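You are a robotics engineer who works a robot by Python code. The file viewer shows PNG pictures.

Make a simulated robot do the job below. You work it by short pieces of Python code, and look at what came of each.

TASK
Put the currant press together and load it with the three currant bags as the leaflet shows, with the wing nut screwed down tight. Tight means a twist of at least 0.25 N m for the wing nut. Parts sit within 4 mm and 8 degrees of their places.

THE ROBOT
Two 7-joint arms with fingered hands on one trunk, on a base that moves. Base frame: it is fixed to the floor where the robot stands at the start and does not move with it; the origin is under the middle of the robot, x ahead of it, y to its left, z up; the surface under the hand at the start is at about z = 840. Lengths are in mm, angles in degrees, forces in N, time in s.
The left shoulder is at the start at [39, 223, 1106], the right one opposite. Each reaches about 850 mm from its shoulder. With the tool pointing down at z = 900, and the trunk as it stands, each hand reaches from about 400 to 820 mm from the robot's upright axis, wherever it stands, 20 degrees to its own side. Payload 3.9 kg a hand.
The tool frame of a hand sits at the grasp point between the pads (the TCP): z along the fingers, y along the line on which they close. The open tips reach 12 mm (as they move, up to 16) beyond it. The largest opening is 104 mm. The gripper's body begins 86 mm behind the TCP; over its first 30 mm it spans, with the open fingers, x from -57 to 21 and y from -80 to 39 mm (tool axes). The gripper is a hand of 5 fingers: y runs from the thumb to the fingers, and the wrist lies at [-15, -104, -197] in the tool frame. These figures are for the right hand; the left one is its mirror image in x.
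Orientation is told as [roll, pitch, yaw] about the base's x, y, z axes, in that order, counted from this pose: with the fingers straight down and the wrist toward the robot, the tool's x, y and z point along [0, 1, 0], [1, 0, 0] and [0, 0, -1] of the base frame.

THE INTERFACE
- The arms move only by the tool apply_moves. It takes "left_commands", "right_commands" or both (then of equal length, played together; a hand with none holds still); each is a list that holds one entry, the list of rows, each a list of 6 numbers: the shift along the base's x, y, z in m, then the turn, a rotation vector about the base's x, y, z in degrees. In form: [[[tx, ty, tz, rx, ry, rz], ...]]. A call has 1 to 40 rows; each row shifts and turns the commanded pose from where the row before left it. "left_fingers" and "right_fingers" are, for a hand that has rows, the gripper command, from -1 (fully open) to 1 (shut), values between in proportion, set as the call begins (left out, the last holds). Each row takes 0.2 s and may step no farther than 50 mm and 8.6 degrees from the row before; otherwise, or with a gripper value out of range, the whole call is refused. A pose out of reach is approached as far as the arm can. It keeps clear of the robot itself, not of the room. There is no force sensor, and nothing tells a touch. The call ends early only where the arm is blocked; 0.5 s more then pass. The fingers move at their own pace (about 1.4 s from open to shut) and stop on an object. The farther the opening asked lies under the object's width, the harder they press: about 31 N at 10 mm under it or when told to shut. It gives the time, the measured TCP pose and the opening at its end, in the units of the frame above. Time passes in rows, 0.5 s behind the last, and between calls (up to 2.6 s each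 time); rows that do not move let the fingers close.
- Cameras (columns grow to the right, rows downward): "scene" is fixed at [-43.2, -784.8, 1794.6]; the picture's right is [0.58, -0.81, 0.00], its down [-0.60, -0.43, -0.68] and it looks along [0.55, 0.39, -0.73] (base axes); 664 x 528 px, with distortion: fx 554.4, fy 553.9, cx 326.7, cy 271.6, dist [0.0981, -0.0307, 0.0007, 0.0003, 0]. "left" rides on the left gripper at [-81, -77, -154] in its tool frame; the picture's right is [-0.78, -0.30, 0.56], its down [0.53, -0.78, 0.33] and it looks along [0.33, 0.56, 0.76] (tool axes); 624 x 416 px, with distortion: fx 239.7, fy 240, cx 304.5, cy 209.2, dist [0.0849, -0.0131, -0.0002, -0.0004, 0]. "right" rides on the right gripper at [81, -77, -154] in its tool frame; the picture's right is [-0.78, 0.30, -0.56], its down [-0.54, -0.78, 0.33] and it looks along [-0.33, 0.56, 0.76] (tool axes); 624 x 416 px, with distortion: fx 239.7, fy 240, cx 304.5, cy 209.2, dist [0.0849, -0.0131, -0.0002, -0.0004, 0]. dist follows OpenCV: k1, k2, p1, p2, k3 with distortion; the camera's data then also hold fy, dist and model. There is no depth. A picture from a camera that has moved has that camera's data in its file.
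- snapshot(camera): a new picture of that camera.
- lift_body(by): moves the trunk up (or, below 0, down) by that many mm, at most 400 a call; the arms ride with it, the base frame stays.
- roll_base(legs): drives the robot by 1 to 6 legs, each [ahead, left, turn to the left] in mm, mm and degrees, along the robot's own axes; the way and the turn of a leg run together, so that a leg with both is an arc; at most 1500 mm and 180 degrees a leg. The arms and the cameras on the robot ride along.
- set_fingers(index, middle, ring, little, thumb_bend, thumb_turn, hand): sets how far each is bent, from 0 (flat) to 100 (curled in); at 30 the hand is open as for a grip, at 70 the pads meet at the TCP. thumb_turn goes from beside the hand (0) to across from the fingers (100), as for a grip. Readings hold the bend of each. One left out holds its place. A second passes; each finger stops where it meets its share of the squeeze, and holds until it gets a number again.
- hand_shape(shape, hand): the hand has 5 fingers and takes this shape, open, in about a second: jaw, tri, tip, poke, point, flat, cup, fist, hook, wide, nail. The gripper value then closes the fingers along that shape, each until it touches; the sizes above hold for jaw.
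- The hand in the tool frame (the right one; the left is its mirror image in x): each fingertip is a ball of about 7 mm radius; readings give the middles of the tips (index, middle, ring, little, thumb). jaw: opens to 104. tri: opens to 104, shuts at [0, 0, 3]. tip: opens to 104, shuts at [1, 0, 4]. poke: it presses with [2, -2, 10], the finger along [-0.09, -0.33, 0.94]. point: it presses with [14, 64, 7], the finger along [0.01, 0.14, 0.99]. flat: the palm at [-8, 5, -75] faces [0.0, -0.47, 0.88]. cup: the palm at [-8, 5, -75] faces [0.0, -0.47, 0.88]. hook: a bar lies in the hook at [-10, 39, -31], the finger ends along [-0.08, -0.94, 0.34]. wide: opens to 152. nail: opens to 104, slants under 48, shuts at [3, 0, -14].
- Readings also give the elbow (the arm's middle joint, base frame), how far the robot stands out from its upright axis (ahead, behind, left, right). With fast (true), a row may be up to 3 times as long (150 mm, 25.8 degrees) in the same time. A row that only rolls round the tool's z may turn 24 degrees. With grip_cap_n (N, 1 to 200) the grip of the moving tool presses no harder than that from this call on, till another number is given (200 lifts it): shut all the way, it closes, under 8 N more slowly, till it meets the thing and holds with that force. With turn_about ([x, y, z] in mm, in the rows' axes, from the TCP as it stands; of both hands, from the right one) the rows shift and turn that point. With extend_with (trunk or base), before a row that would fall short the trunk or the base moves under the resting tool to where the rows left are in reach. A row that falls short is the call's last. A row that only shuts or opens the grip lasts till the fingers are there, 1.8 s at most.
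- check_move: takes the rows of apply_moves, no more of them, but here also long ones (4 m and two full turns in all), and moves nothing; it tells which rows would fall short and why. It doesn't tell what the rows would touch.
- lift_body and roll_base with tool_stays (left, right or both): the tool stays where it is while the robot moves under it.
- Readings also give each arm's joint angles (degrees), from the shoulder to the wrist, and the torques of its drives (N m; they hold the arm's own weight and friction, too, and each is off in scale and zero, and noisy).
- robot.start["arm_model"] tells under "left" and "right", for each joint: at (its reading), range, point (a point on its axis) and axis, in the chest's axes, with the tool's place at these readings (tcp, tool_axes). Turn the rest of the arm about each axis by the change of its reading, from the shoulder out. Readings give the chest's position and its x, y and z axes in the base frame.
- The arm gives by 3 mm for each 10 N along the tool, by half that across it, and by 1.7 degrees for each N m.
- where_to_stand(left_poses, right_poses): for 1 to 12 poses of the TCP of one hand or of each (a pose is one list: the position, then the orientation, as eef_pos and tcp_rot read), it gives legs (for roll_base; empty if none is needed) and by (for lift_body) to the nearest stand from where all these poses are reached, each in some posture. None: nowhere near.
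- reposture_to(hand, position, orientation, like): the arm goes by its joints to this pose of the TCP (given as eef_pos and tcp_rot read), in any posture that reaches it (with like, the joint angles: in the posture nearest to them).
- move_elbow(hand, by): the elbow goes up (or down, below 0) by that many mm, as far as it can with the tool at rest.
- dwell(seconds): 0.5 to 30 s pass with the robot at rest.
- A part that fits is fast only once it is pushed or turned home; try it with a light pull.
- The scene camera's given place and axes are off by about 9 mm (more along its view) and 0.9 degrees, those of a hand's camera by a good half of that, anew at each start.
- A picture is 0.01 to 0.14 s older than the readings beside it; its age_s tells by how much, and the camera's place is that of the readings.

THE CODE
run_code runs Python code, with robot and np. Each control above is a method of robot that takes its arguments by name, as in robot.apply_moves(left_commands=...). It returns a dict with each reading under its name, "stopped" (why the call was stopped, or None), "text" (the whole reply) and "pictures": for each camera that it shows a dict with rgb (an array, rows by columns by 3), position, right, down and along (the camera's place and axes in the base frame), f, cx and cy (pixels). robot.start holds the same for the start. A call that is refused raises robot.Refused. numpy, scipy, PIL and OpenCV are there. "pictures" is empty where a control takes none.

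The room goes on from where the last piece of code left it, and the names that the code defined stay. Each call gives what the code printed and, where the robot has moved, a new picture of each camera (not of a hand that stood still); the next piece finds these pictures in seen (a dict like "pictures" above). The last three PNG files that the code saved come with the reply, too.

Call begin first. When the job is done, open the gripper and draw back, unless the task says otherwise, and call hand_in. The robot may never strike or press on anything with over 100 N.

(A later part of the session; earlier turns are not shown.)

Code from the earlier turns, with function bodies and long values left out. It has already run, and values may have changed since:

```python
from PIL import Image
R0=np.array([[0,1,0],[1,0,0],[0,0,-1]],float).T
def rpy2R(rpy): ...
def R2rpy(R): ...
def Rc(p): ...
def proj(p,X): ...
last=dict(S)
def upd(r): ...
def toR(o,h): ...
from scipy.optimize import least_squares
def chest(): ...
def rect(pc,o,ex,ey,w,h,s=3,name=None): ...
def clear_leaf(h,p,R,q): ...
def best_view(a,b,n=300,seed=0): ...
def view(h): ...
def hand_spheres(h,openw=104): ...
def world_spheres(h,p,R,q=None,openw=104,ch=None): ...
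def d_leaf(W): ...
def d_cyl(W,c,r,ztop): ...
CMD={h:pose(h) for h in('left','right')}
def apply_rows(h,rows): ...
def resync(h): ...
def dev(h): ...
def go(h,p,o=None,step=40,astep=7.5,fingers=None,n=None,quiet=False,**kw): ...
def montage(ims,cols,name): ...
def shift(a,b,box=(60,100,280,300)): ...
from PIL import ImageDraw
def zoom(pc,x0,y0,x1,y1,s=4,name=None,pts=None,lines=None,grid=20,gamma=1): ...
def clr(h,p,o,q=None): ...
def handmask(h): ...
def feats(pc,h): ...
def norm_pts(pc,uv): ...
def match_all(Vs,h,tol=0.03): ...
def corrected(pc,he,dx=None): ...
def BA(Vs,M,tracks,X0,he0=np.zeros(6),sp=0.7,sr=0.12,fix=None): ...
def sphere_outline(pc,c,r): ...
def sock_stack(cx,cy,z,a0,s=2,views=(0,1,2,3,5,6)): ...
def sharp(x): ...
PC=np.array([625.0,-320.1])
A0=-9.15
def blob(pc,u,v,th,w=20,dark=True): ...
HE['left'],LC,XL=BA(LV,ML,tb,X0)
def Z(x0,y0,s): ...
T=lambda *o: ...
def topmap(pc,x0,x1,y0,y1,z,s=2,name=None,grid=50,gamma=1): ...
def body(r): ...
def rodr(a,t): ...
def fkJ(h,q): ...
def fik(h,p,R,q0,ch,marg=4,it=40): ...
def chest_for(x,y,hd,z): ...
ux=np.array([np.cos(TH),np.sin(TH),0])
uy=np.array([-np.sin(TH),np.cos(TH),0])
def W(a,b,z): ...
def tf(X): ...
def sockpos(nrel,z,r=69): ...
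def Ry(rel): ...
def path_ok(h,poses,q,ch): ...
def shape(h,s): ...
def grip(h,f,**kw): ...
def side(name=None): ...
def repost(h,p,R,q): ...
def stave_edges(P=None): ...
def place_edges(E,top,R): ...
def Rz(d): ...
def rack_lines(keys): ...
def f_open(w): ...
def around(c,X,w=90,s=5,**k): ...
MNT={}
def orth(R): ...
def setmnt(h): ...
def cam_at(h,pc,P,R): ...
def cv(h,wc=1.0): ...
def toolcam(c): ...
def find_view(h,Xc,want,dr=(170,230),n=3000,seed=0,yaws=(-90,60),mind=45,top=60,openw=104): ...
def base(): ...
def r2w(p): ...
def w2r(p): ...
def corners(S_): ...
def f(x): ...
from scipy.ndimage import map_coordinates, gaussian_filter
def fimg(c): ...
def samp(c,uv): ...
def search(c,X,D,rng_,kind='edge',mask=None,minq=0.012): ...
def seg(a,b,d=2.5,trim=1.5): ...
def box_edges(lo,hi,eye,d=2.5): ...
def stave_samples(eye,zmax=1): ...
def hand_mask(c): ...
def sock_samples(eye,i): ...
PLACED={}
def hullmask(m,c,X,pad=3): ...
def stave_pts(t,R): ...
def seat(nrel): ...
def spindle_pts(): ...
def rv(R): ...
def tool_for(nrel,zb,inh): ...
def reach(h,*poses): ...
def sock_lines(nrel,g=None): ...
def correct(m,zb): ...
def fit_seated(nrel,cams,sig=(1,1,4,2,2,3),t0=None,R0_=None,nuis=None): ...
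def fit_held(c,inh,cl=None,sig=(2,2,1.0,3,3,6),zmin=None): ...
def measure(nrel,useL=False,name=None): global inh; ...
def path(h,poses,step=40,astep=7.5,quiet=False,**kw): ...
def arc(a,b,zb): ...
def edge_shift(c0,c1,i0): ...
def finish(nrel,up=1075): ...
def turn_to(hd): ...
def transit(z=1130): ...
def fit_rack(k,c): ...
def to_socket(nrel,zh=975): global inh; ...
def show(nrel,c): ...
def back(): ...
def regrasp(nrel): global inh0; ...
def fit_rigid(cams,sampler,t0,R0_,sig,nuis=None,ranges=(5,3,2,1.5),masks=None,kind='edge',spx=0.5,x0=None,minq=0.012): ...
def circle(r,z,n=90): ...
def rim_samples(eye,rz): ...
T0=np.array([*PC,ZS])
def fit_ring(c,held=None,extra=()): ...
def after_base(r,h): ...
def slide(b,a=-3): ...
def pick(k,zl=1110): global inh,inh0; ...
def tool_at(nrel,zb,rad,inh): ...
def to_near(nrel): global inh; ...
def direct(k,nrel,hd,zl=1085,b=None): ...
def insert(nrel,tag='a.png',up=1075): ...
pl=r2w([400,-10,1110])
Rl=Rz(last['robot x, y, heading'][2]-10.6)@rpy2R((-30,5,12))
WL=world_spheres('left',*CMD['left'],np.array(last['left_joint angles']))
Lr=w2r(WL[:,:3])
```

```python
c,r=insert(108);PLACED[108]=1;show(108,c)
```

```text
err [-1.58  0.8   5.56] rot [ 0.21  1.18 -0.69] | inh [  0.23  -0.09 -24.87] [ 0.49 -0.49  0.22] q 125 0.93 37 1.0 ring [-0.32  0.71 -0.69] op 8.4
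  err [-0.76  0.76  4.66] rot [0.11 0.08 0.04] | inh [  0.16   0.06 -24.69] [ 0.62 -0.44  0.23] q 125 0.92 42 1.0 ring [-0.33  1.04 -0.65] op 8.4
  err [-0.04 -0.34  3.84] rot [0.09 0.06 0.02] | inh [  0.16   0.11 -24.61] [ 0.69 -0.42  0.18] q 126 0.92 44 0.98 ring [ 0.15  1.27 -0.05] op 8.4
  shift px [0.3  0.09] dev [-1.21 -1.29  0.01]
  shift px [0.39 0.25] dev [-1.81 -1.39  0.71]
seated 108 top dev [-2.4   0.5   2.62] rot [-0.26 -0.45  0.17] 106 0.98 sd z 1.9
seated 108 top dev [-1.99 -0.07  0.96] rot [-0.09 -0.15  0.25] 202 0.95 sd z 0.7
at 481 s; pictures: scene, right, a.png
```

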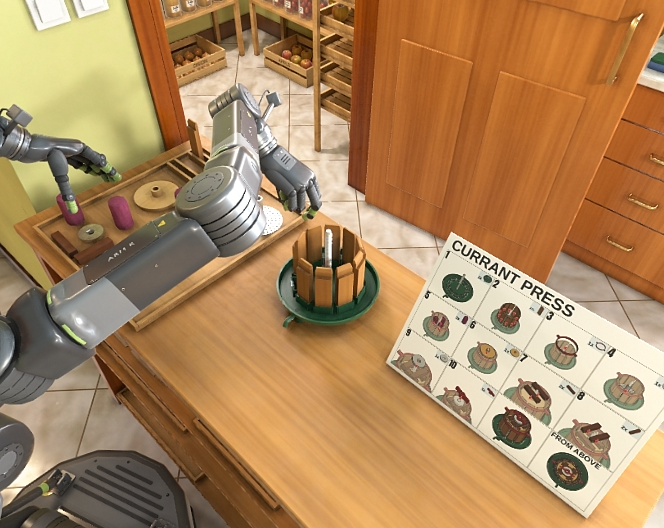

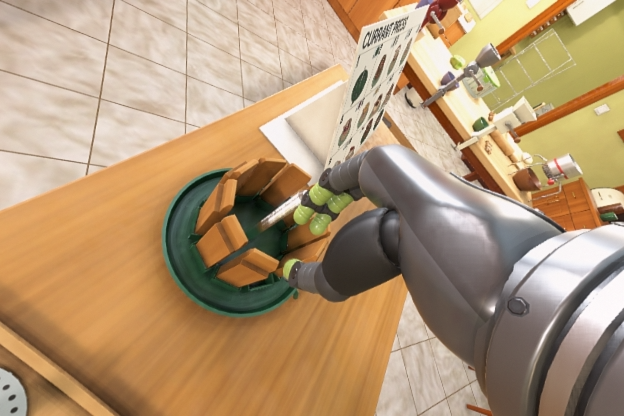

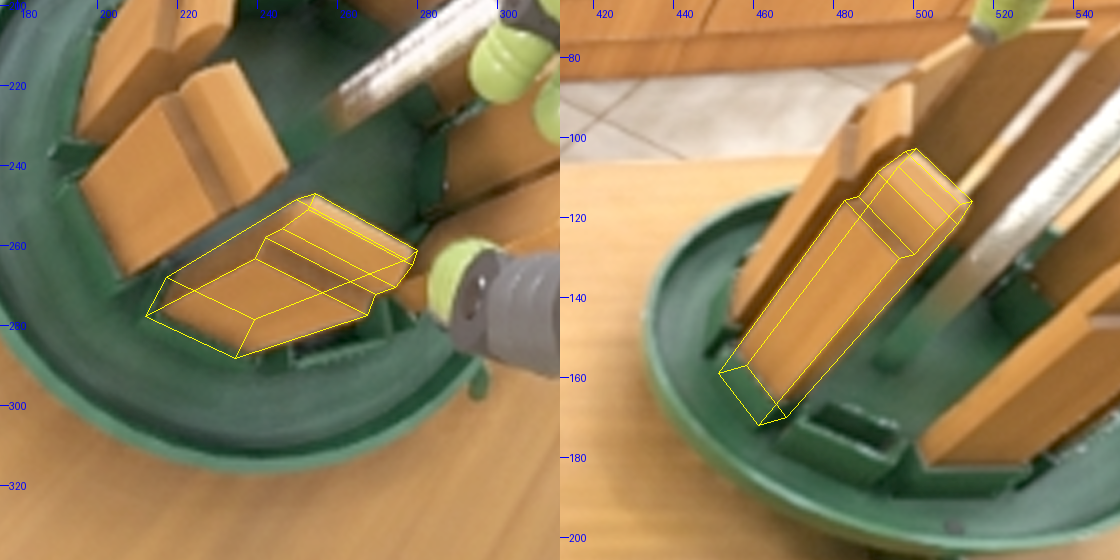

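```python
direct((1,4),144,58,b=115)
```

```text
base [0.0, 0.8, 57.8] toward table -0.1 chest z 1193.9
base [17.1, 115.1, 57.7] table frame [ -1.42 116.35] chest z 1193.2
  rack (1, 4) [-0.39 -0.63 -0.03] [-0.4  -0.25  0.03] 87 0.84
  q [102.6, 57.7, -120.1, 61.4, 67.4, -64.3, 80.8]
  held [ -0.87   1.15 -22.21] [1.38 1.69 0.93] 123 0.91 op 11.2
base [-4.1, 0.1, 58.0] table frame [-4.06 -0.55] chest z 1192.2
base [-2.6, -0.3, 11.0] toward table -2.5 chest z 1194.4
  in transit [  0.22   0.71 -24.4 ] [ 1.51  0.46 -0.53] 210 0.92
  err [-24.26  -0.2   15.91] rot [ 0.06 -1.24 -1.28] | inh [ -0.34   0.18 -23.57] [0.27 0.65 0.6 ] q 124 0.94 25 0.96 ring [-0.19 -0.56 -0.7 ] op 10.0
  err [ 0.4   1.84 10.95] rot [ 0.83 -0.14  1.1 ] | inh [ -0.3    0.35 -23.14] [ 0.09  1.32 -0.34] q 124 0.91 36 1.0 ring [-0.24 -0.11 -0.07] op 10.9
  err [ 0.04 -0.85  4.88] rot [-0.38 -0.42 -0.38] | inh [ -0.48  -0.24 -23.19] [-0.36  1.02  0.06] q 120 0.95 39 0.97 ring [-0.12 -0.59 -0.68] op 11.0
  err [ 0.56 -0.7   3.98] rot [-0.18  0.45 -0.77] | inh [ -0.7    0.3  -23.01] [0.01 0.78 0.93] q 123 0.89 39 1.0 ring [-0.49 -0.74 -0.23] op 11.0
  err [-0.41 -0.48  4.99] rot [-0.23 -0.03 -0.16] | inh [ -0.57   0.14 -23.18] [-0.08  0.71  0.93] q 123 0.91 38 1.0 ring [ 0.22 -0.06  0.04] op 11.0
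  shift px [0.05 0.07] dev [-1.05 -0.84 -0.94]
  shift px [0.05 0.54] dev [-0.45 -0.14  0.16]
seated 144 top dev [ 3.61 -2.8  -5.17] rot [  1.09   1.44 -12.35] 90 0.72 sd z 1.9
seated 144 top dev [ 1.57 -1.09  0.14] rot [  0.02   0.14 -11.74] 127 0.69 sd z 0.9
right [ 575.  -270.3 1075. ] [ -0.5   0.1 -44.6] open 28.1 q [ 120.    53.8 -114.9   98.3   69.4  -91.    96.3] t 513.5
at 514 s; pictures: scene, right, a.png
```

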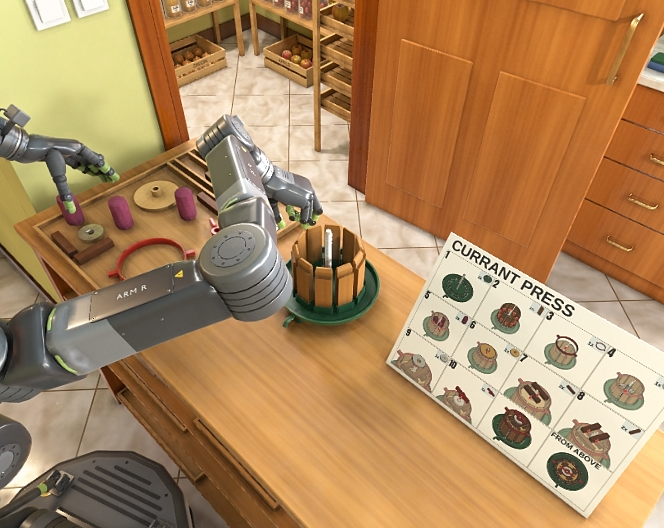

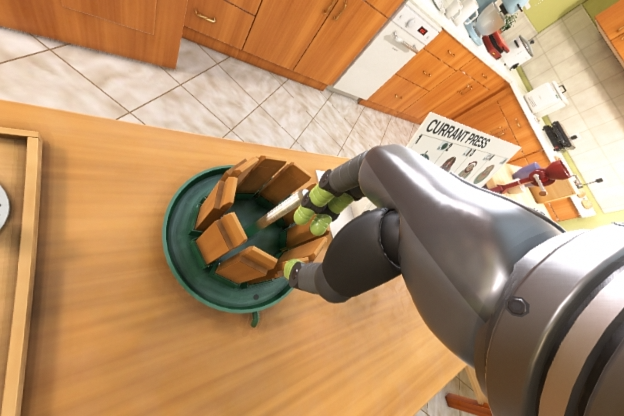

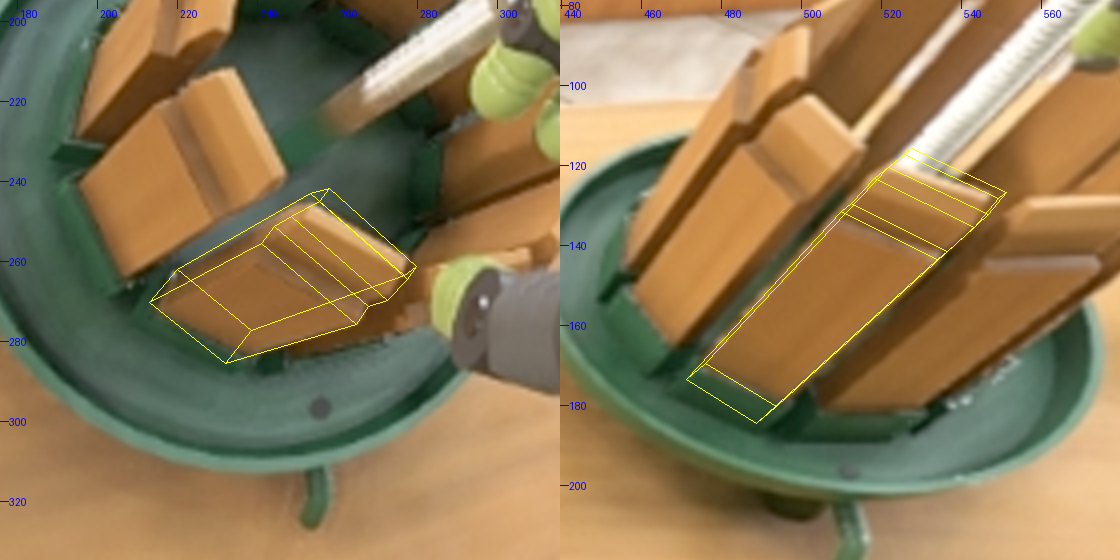

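```python
def cam_over(o,z,xy=None,h='right'):
    R=toR(o,h);xy=PC if xy is None else xy;return np.r_[xy,z]-R@MNT[h][0],R
pT,RT=cam_over((-5,5,15),1260);print(pT,clr('right',pT,RT))
def top_lines(): return [(np.array([(a,b,0) for a,b in((2.7,-15.5),(2.7,15.5),(7,15.5),(7,-15.5),(2.7,-15.5))])@seat(n)[1].T+seat(n)[0],'cyan') for n in PLACED]
def tmap(c,z,name=None,r=100,s=5,lines=(),gamma=.8,ctr=None):
    ctr=PC if ctr is None else ctr
    o=np.r_[ctr[:2],z]+ux*r+uy*r;im=rect(c,o,-uy,-ux,2*r,2*r,s);im=(255*(im/255.)**gamma).astype(np.uint8);I=Image.fromarray(im);D=ImageDraw.Draw(I)
    for L,col in lines: D.line([(((o-p)@uy)*s,((o-p)@ux)*s) for p in L],fill=col)
    for k in range(-(r//20)*20,r+1,20): D.text(((r-k)*s,0),'|%d'%k,fill='blue');D.text((0,(r-k)*s-5),'-%d'%k,fill='blue')
    if name: I.save(name)
    return np.array(I)
def refined(c,**k):
    g=fit_ring(c,**k);dR=Rz(A0)@g['R'].T;q=dict(c);q['position']=T0+dR@(c['position']-g['t']);q['right'],q['down'],q['along']=(dR@Rc(c)).T;print('ring',g['x'][:6],g['n'],round(g['inl'],2));q['g']=g;return q
if reach('right',(np.r_[CMD['right'][0][:2],1100],CMD['right'][1]),(pT,RT)):
    path('right',[(np.r_[CMD['right'][0][:2],1100],CMD['right'][1]),(pT,RT)]);c=cv('right');cT=refined(c);tmap(cT,1002.5,'a.png',lines=top_lines())
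```

```text
[ 717.38 -387.11 1107.36] {'leaf': 129, 'spin': 95, 'table': 250}
right [ 714.7 -386.4 1108. ] [-5.   5.1 14.9] dev [-2.68  0.71  0.64] [-0.03  0.1  -0.1 ] op 28.1 q [ 108   43 -100   32  101  -68  -19]
ring [ 0.14 -0.21 -0.41 -0.   -0.    0.  ] 15 1.0
at 516 s; pictures: scene, right, a.png
```

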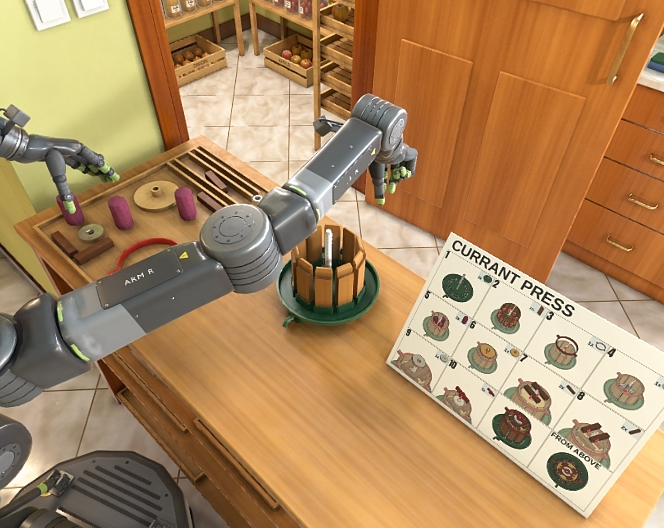

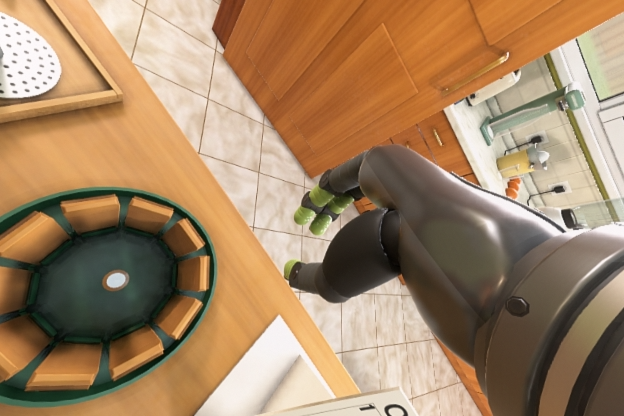

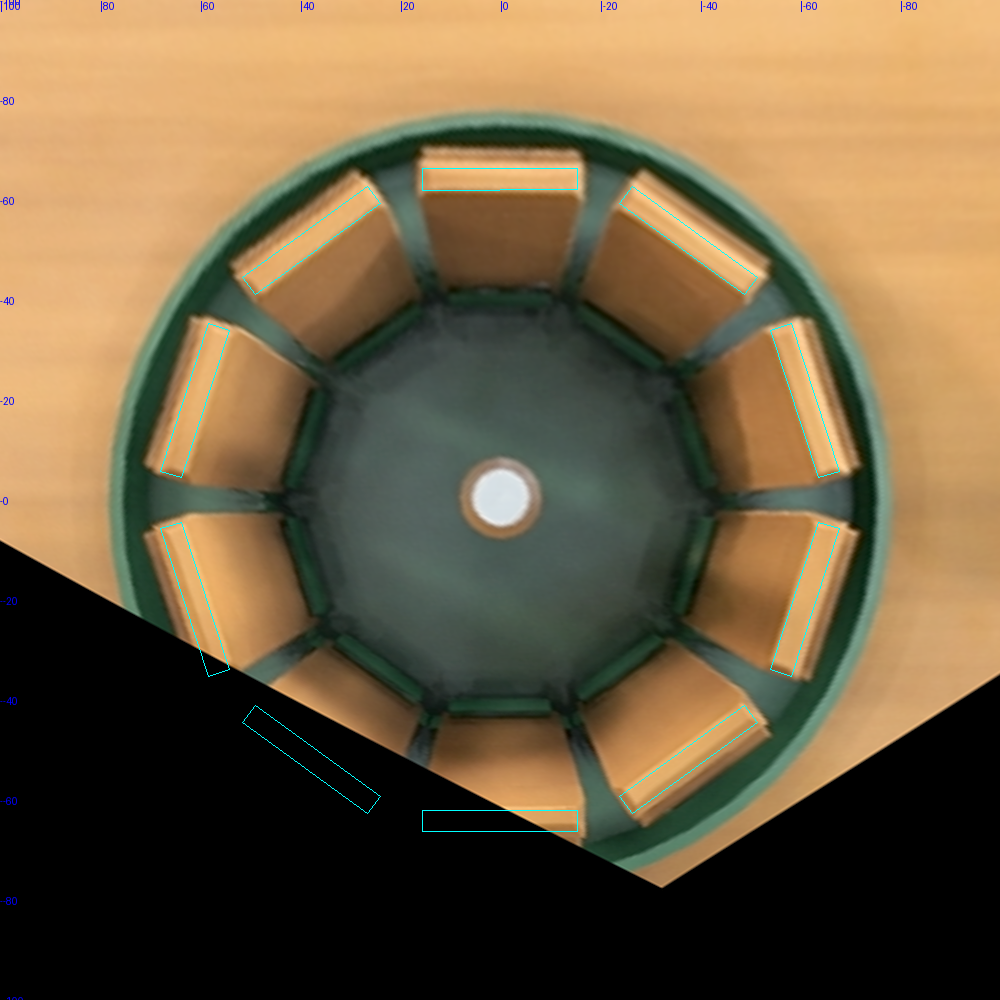

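```python
pT,RT=cam_over((-15,15,-10),1290);print(pT,clr('right',pT,RT))
if reach('right',(pT,RT)):
    path('right',[(pT,RT)]);c=cv('right');cT=refined(c);tmap(cT,1002.5,'a.png',lines=top_lines())
```

```text
[ 653.55 -439.48 1144.21] {'leaf': 61, 'spin': 144, 'table': 276}
right [ 652.4 -438.  1143.4] [-14.8  15.   -9.9] dev [-1.15  1.48 -0.81] [ 0.19 -0.03  0.05] op 28.1 q [ 119   46 -114   42   88  -82    7]
ring [ 0.21 -0.41 -0.6  -0.01 -0.    0.  ] 20 1.0
at 518 s; pictures: scene, right, a.png
```

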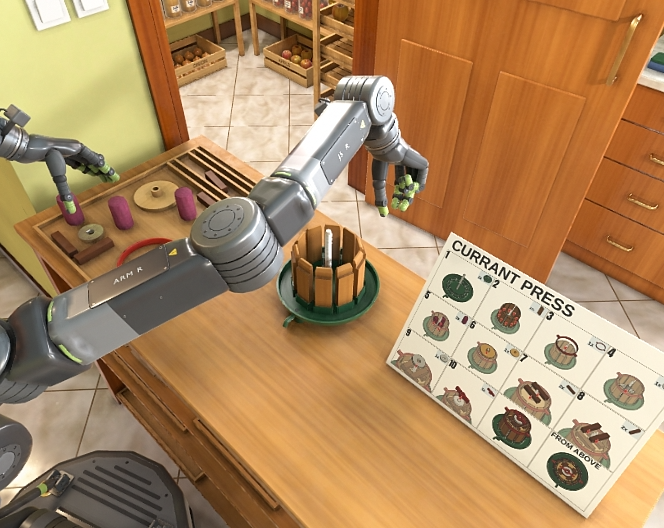

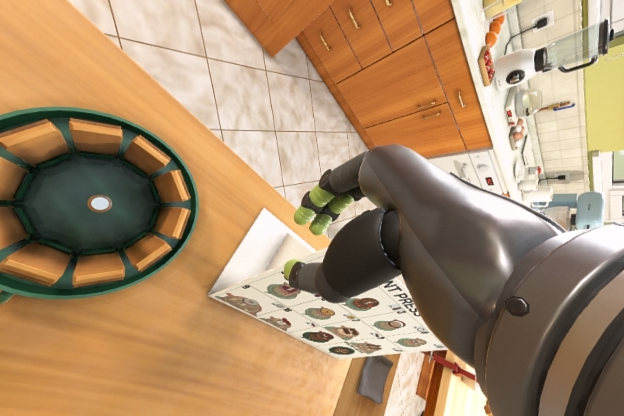

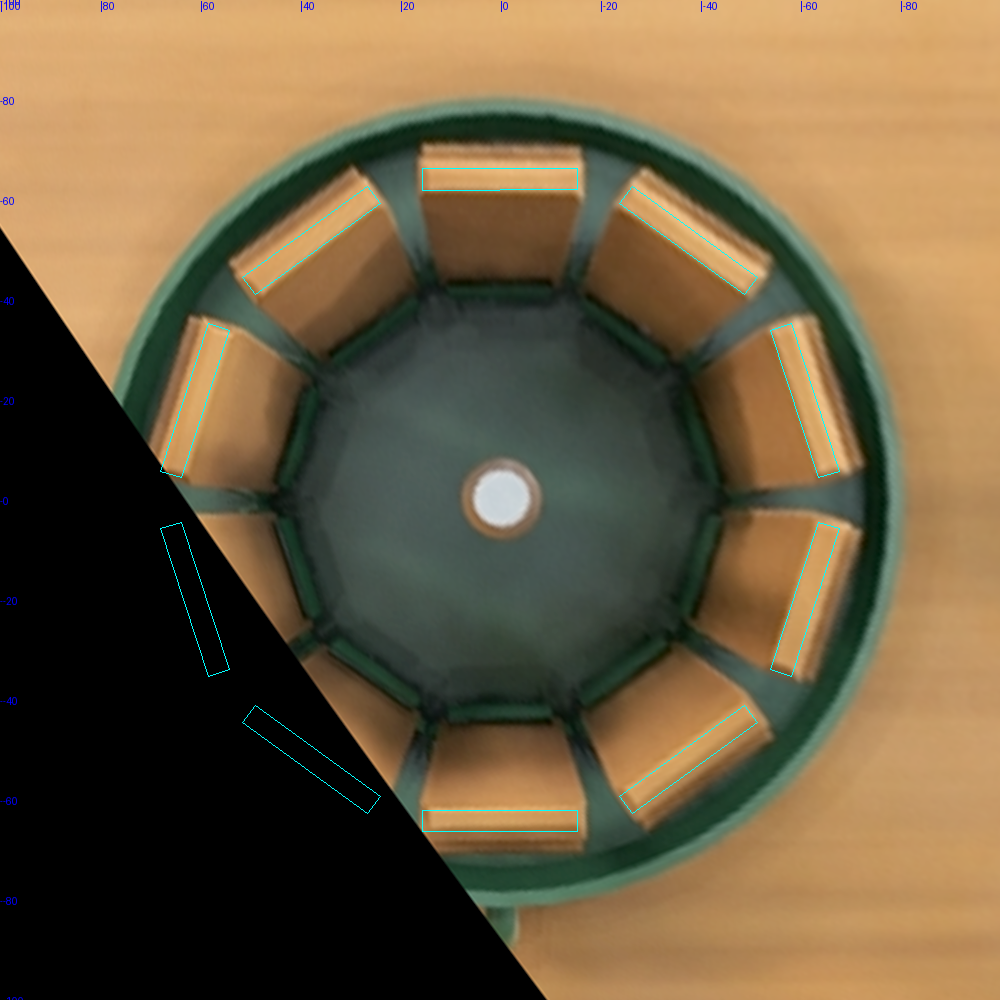

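```python
pT,RT=cam_over((10,15,5),1290);print(pT,clr('right',pT,RT))
if reach('right',(pT,RT)):
    path('right',[(pT,RT)]);c=cv('right');cT=refined(c);tmap(cT,1002.5,'a.png',lines=top_lines());TOPV=(pT,RT)
```

```text
[ 668.66 -364.35 1109.84] {'leaf': 127, 'spin': 77, 'table': 240}
right [ 667.8 -364.5 1108.5] [10.1 14.8  4.8] dev [-0.86 -0.15 -1.34] [ 0.11 -0.19 -0.23] op 28.1 q [ 110   47 -101   36  105  -80   -1]
ring [ 0.52 -0.03 -0.87 -0.   -0.01  0.  ] 14 1.0
at 519 s; pictures: scene, right, a.png
```

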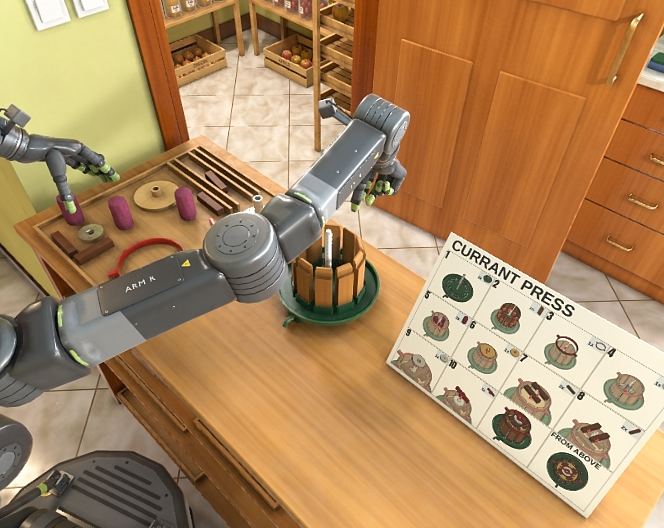

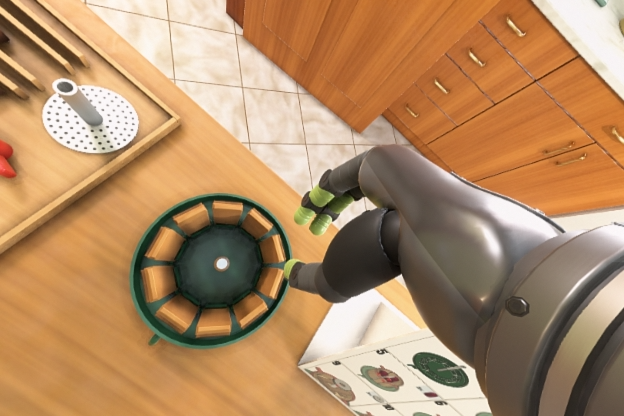

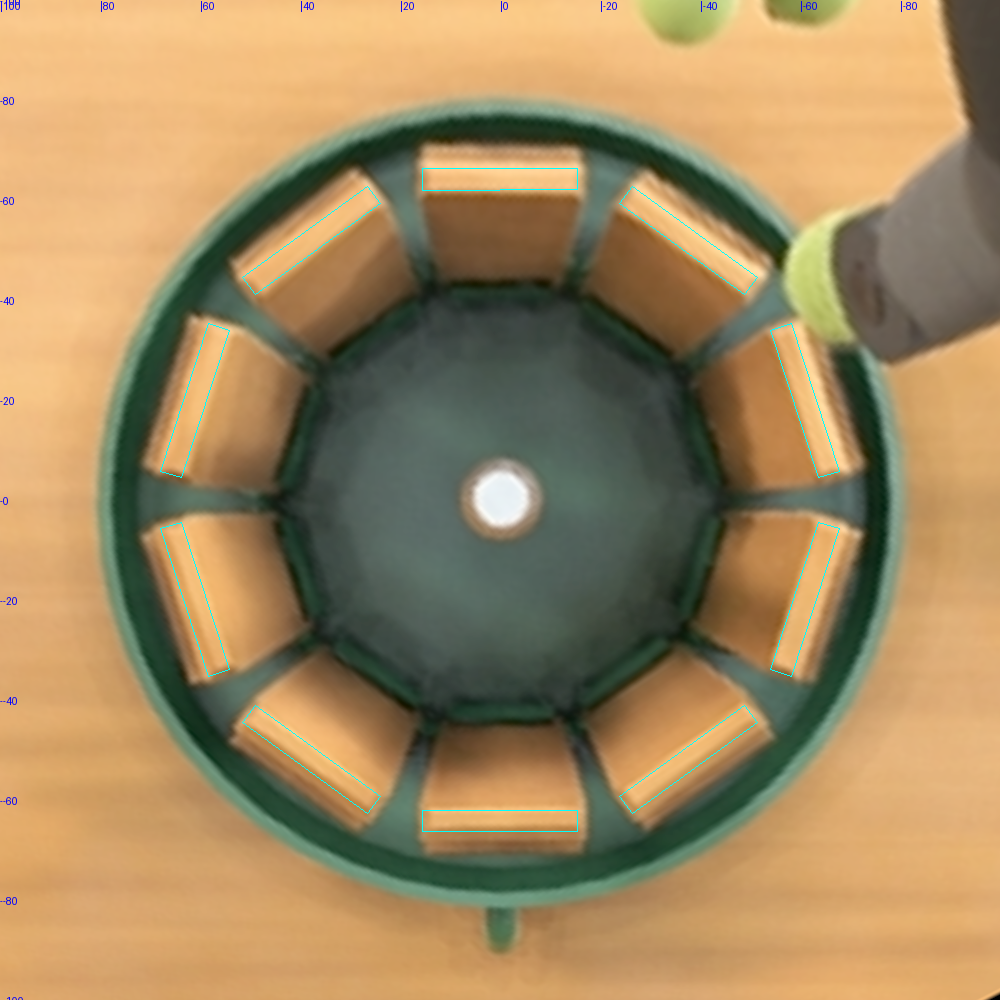

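```python
path('right',[transit()]);turn_to(35)
HV=[]
for p,y in[(W(470,40,1010),20),(W(520,60,1000),70),(W(430,60,1010),-10)]:
    if reach('right',(p,Ry(y))): path('right',[(p,Ry(y))]);HV.append(cv('right'))
HC=np.array([462,52.])
montage([tmap(c,865,r=115,s=3.4,ctr=HC) for c in HV+[LC[6]]],2,'a.png')
```

```text
right [ 556.7 -215.6 1129.1] [  0.2  -0.3 -14. ] dev [-0.33  0.91 -0.9 ] [ 0.12 -0.34  0.  ] op 28.1 q [ 126   57 -110  105   75  -81   72]
base [-6.6, 2.9, 34.5] toward table -7.0 chest z 1195.4
right [ 471.6  -35.7 1007.5] [ 0.3 -0.2 10.9] dev [ 1.22 -0.45 -2.5 ] [ 0.33 -0.14  0.05] op 28.1 q [ 119   74 -118  140   57  -84   92]
right [523.1 -23.6 999. ] [ 0.1  0.1 61.2] dev [ 0.18 -0.15 -1.  ] [-0.04  0.14  0.35] op 28.1 q [ 115   82 -115  120   84  -51   14]
right [ 435.7   -7.5 1009.4] [  0.2  -0.2 -19. ] dev [ 1.63  1.64 -0.6 ] [ 0.12 -0.25  0.15] op 28.1 q [ 116   52 -114  138   71 -103  136]
at 529 s; pictures: scene, right, left, a.png
```

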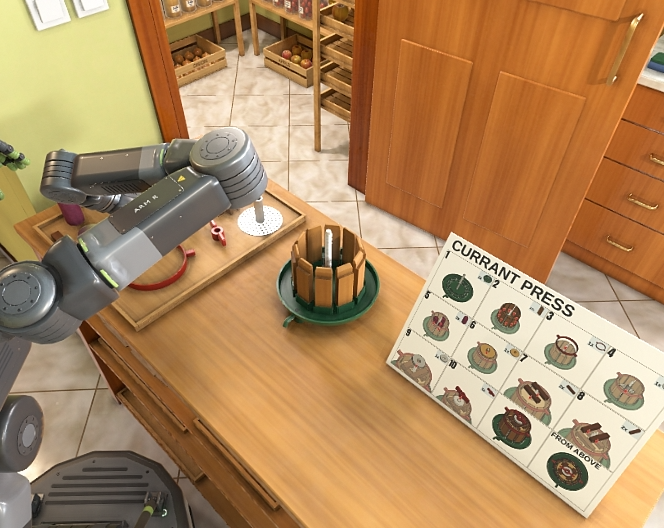

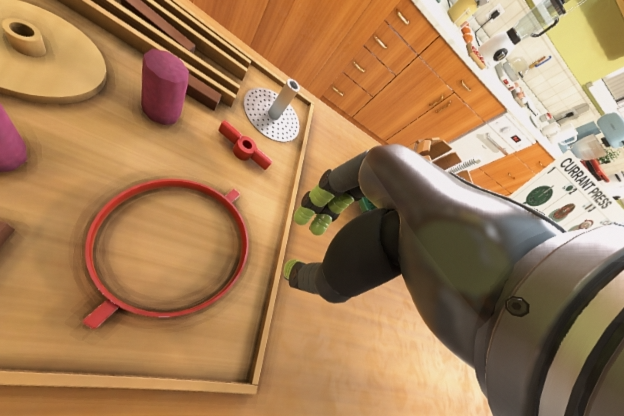

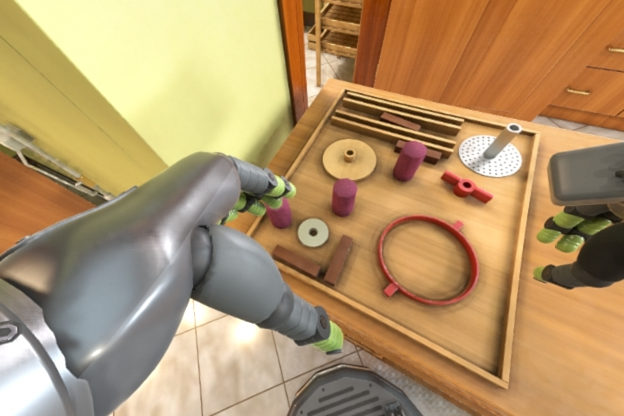

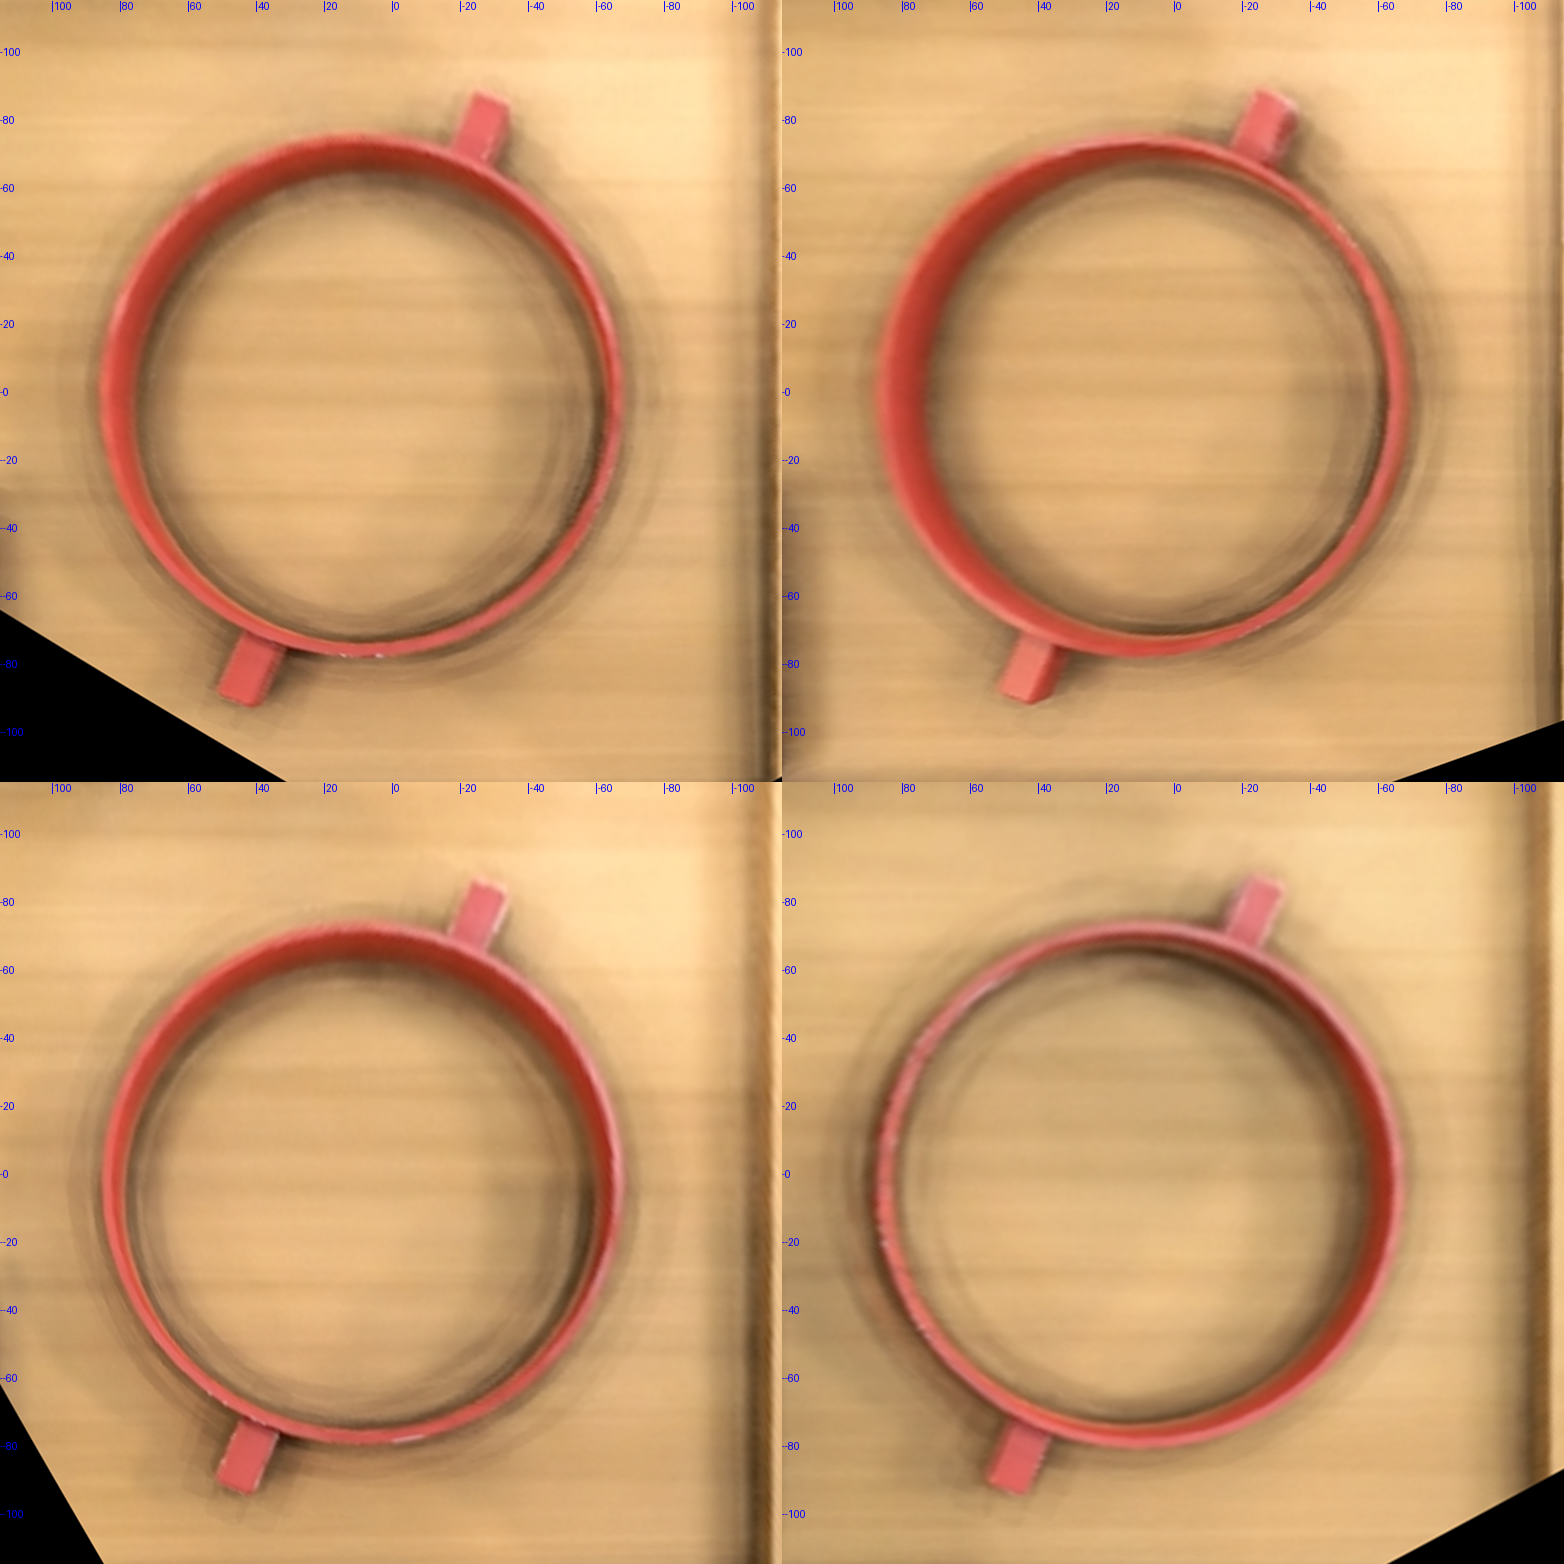

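```python
def tube_samples(eye,ro,ri,z0,z1,n=100,inner=True):
    Xs_,Ds=[],[]
    for r,outer in((ro,True),(ri,False)):
        if r is None or (not outer and not inner): continue
        X,D=circle(r,z1,n);f=((eye-X)[:,:2]*X[:,:2]).sum(1)/r;wall=(f>0) if outer else (f<0)
        X[wall,2]=z0
        if not outer:
            t=(z1-z0)/(eye[2]-z0);Q=X+(eye-X)*t;keep=~wall|(np.hypot(Q[:,0],Q[:,1])<r-0.5);X,D=X[keep],D[keep]
        Xs_.append(X);Ds.append(D)
    return np.concatenate(Xs_),np.concatenate(Ds)
def chroma(c,kind='red'):
    im=gaussian_filter(c['rgb'].astype(np.float32),(0.5,0.5,0))+8;q=dict(c)
    v=np.log(im[...,0]/im[...,1]) if kind=='red' else np.log(im[...,0]/im[...,2])
    q['fi']=np.stack([np.clip(v,-1,0.95)*0.6,v*0,v*0],-1);return q
def fit_params(cams,model,x0,sig,ranges=(4,3,2,1.5),masks=None,minq=0.02,nuis=0.5):
    # model(x,eye,x_fix) -> world points and directions; visibility is decided with x_fix
    x=np.r_[x0,np.zeros(3*len(cams))].astype(float);x00=x.copy();k=len(x0);sg=np.r_[sig,[nuis]*3*len(cams)]
    for rg in ranges:
        M=[]
        for i,c in enumerate(cams):
            X,D=model(x[:k],c['position'],x[:k].copy());m,n,ok=search(c,X+x[k+3*i:k+3*i+3],D,rg,mask=masks[i] if masks else None,minq=minq);M.append((ok,m[ok],n[ok]))
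        xf=x[:k].copy()
        def f(x,raw=False):
            d=np.concatenate([((proj(c,model(x[:k],c['position'],xf)[0][ok]+x[k+3*i:k+3*i+3])-m)*n).sum(1) for i,(c,(ok,m,n)) in enumerate(zip(cams,M)) if ok.any()])
            if raw: return d
            kk=max(.35,rg/4);return np.r_[(x-x00)/sg,np.sign(d)*np.sqrt(np.log1p((d/kk)**2))*kk/.5]
        s=least_squares(f,x,max_nfev=15);x=s.x
    d=f(x,True);print('fit',x[:k],'sd',np.sqrt(np.diag(np.linalg.inv(s.jac.T@s.jac)))[:k],len(d),round((np.abs(d)<.6).mean(),2));return x[:k]
def tube_model(x,eye,xf,inner=True):
    X,D=tube_samples(eye-[xf[0],xf[1],0],*xf[2:6],inner=inner);r=np.hypot(X[:,0],X[:,1]);isout=np.abs(r-xf[2])<1e-6;top=np.abs(X[:,2]-xf[5])<1e-6
    rr=np.where(isout,x[2],x[3]);return np.c_[x[0]+X[:,0]/r*rr,x[1]+X[:,1]/r*rr,np.where(top,x[5],x[4])],D
c0=np.r_[HC,0]-2*ux+9*uy;cl=cv('left')
cams=HV+[LC[6],cl];xh=fit_params([chroma(c) for c in cams],tube_model,[c0[0],c0[1],76.5,73,849,866],[3,3,2,2,4,4],masks=[handmask('right')]*3+[handmask('left')]*2)
def ring_lines(x): return [np.r_[X,X[:1]]+[x[0],x[1],0] for X in(circle(r,z)[0] for r in x[2:4] for z in x[4:6])]
la=np.radians(A0-21.5);lu=np.array([np.cos(la),np.sin(la),0]);lv=np.array([-np.sin(la),np.cos(la),0])
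def box_lines(c,R,lo,hi):
    B=np.array([lo,hi],float);E=[]
    for ax in range(3):
        j,k=[i for i in range(3) if i!=ax]
        for sj in(0,1):
            for sk in(0,1):
                a=np.zeros(3);a[j]=B[sj,j];a[k]=B[sk,k];b=a.copy();a[ax]=lo[ax];b[ax]=hi[ax];E.append(np.array(c)+np.array([a,b])@R.T)
    return E
Lg=sum([box_lines([xh[0],xh[1],0],Rz(A0-21.5+a),(76,-6,xh[4]+1),(96,6,xh[5]-3)) for a in(0,180)],[])
montage([around(c,np.r_[xh[:2],858]+s*85*lu,w=28,s=7,lines=Lg+ring_lines(xh),gamma=.8) for s in(1,-1) for c in(HV[1],HV[2],cl,HV[0])],4,'a.png')
```

```text
fit [462.11  62.05  77.4   72.69 851.   859.94] sd [0.27 0.23 0.16 0.16 0.72 0.71] 817 0.66
at 529 s; pictures: a.png
```

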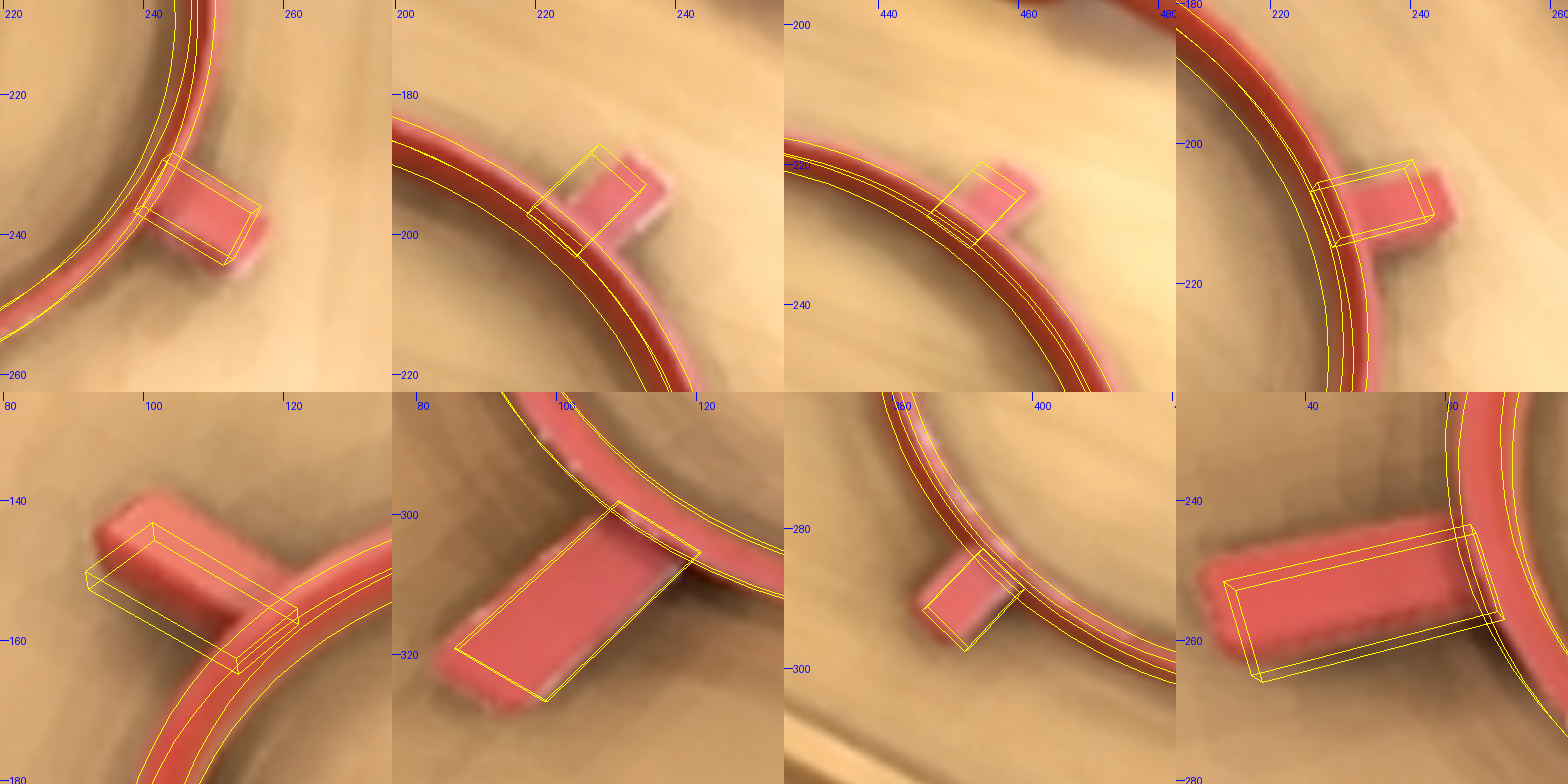

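```python
def chroma(c,lo=0.35,hi=0.7):
    im=gaussian_filter(c['rgb'].astype(np.float32),(0.5,0.5,0))+8;q=dict(c)
    v=(im[...,0]+im[...,2]*0.8-1.55*im[...,1])/im[...,0]
    q['v']=v;q['fi']=np.stack([np.clip(v,lo,hi),v*0,v*0],-1);return q
cc=chroma(HV[2]);print(cc['v'][175:200,200].round(2),cc['v'][240,80:100].round(2))
xh=fit_params([chroma(c,0.2,0.55) for c in cams],tube_model,[462,61.5,76.8,73,849,866],[3,3,2,2,4,4],masks=[handmask('right')]*3+[handmask('left')]*2)
Lg=sum([box_lines([xh[0],xh[1],0],Rz(A0-22+a),(76,-6,xh[4]+1),(97,6,xh[5]-2)) for a in(0,180)],[])
montage([around(c,np.r_[xh[:2],858]+s*85*lu,w=28,s=7,lines=Lg+ring_lines(xh),gamma=.8) for s in(1,-1) for c in(HV[1],HV[2],cl,HV[0])],4,'a.png')
```

```text
[0.22 0.23 0.22 0.22 0.22 0.22 0.25 0.33 0.45 0.57 0.66 0.7  0.68 0.66 0.62 0.57 0.49 0.39 0.31 0.29 0.28 0.28 0.26 0.24 0.22] [0.25 0.26 0.26 0.28 0.32 0.43 0.53 0.61 0.66 0.67 0.68 0.66 0.59 0.51 0.43 0.35 0.29 0.27 0.27 0.27]
fit [461.74  61.63  77.53  72.65 850.25 864.5 ] sd [0.27 0.23 0.16 0.15 0.71 0.68] 913 0.89
at 529 s; pictures: a.png
```

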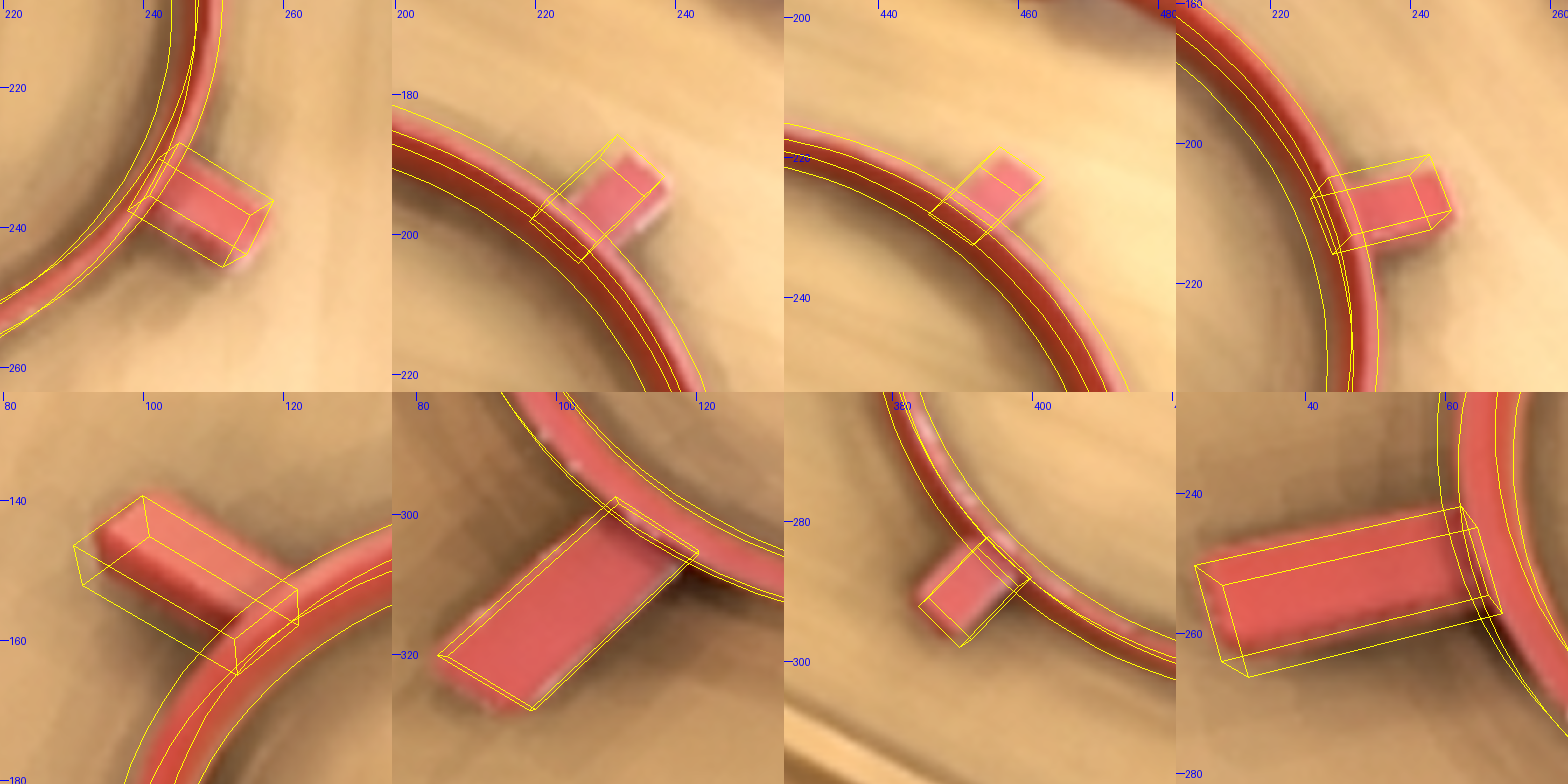

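```python
HOOP=np.array([461.7,61.6,857.3]);LA=-23.0;RHO=16;RG_=88
def hoop_tools(c,ang,Rt=None,dz=5.0):
    # ang: direction (table frame) from hoop centre to the right hand's lug
    Rh=Rz(A0+ang+90) if Rt is None else Rt@Rz(A0+ang+90);out={}
    for h,s in(('right',-1),('left',1)):
        R=Rh@rodr([1,0,0],np.radians(-s*RHO))@R0;tip=np.array(c)+Rh@[0,s*RG_,dz-3];out[h]=(tip-R@[0,0,3],R)
    return out
def gap(T,qs=None,ch=None):
    A=world_spheres('right',*T['right'],None if qs is None else qs['right'],30,ch);B=world_spheres('left',*T['left'],None if qs is None else qs['left'],30,ch)
    return (np.linalg.norm(A[:,None,:3]-B[None,:,:3],axis=2)-A[:,None,3]-B[None,:,3]).min()
Q0={'right':[95,60,-75,95,65,-90,40],'left':[90,45,-55,100,65,-95,50]}
for b,hd,z in[(-216,29,1195),(-216,36,1195),(-160,29,1195)]:
    B=W(0,b,0);ch=chest_for(B[0],B[1],hd,z)
    for zz in(0,220):
        T=hoop_tools(HOOP+[0,0,zz],LA if zz==0 else hd-A0-90);qs={}
        for h in T: qs[h],er=fik(h,*T[h],Q0[h],ch,it=80);print(b,hd,zz,h,qs[h].round(),round(er,1))
        print('gap',gap(T,qs,ch))
B=W(0,-216,0);ch=chest_for(B[0],B[1],A0,1195)
for zz in(990,1075):
    T=hoop_tools([*PC,zz],-90);qs={}
    for h in T: qs[h],er=fik(h,*T[h],Q0[h],ch,it=80);print(zz,h,qs[h].round(),round(er,1))
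    print(gap(T,qs,ch),d_leaf(world_spheres('right',*T['right'],qs['right'],30,ch)))
```

```text
-216 29 0 right [ 69.  26. -76.  64.  82. -46.   8.] 0.1
-216 29 0 left [ 58.  28. -74. 101.  22. -85. 102.] 0.0
gap 56.82573498453009
-216 29 220 right [ 88.  35. -72.  95.  64. -75.  64.] 0.0
-216 29 220 left [ 80.  32. -60.  95.  58. -82.  60.] 0.2
gap 56.82573498453
-216 36 0 right [ 68.  38. -77.  73.  80. -44.  15.] 0.0
-216 36 0 left [ 60.  20. -76.  95.  23. -82.  99.] 0.1
gap 56.82573498453009
-216 36 220 right [ 87.  45. -71.  97.  68. -72.  57.] 0.1
-216 36 220 left [ 82.  23. -63.  92.  54. -84.  66.] 0.0
gap 56.82573498453006
-160 29 0 right [ 68.  37. -77.  76.  82. -45.  10.] 0.0
-160 29 0 left [ 58.  23. -77. 104.  20. -91. 108.] 0.1
gap 56.82573498453009
-160 29 220 right [ 87.  45. -71. 104.  66. -75.  64.] 0.0
-160 29 220 left [ 80.  29. -61. 101.  55. -86.  69.] 0.0
gap 56.82573498453
990 right [ 82.  24. -74.  66.  62. -60.  49.] 0.0
990 left [ 76.  21. -62.  66.  55. -65.  45.] 0.0
56.82573498453006 49.83965205849437
1075 right [ 90.  23. -71.  64.  67. -68.  46.] 0.0
1075 left [ 84.  20. -60.  64.  58. -73.  44.] 0.1
56.82573498453006 75.22292474751752
at 529 s; pictures: none, as the robot has not moved
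```

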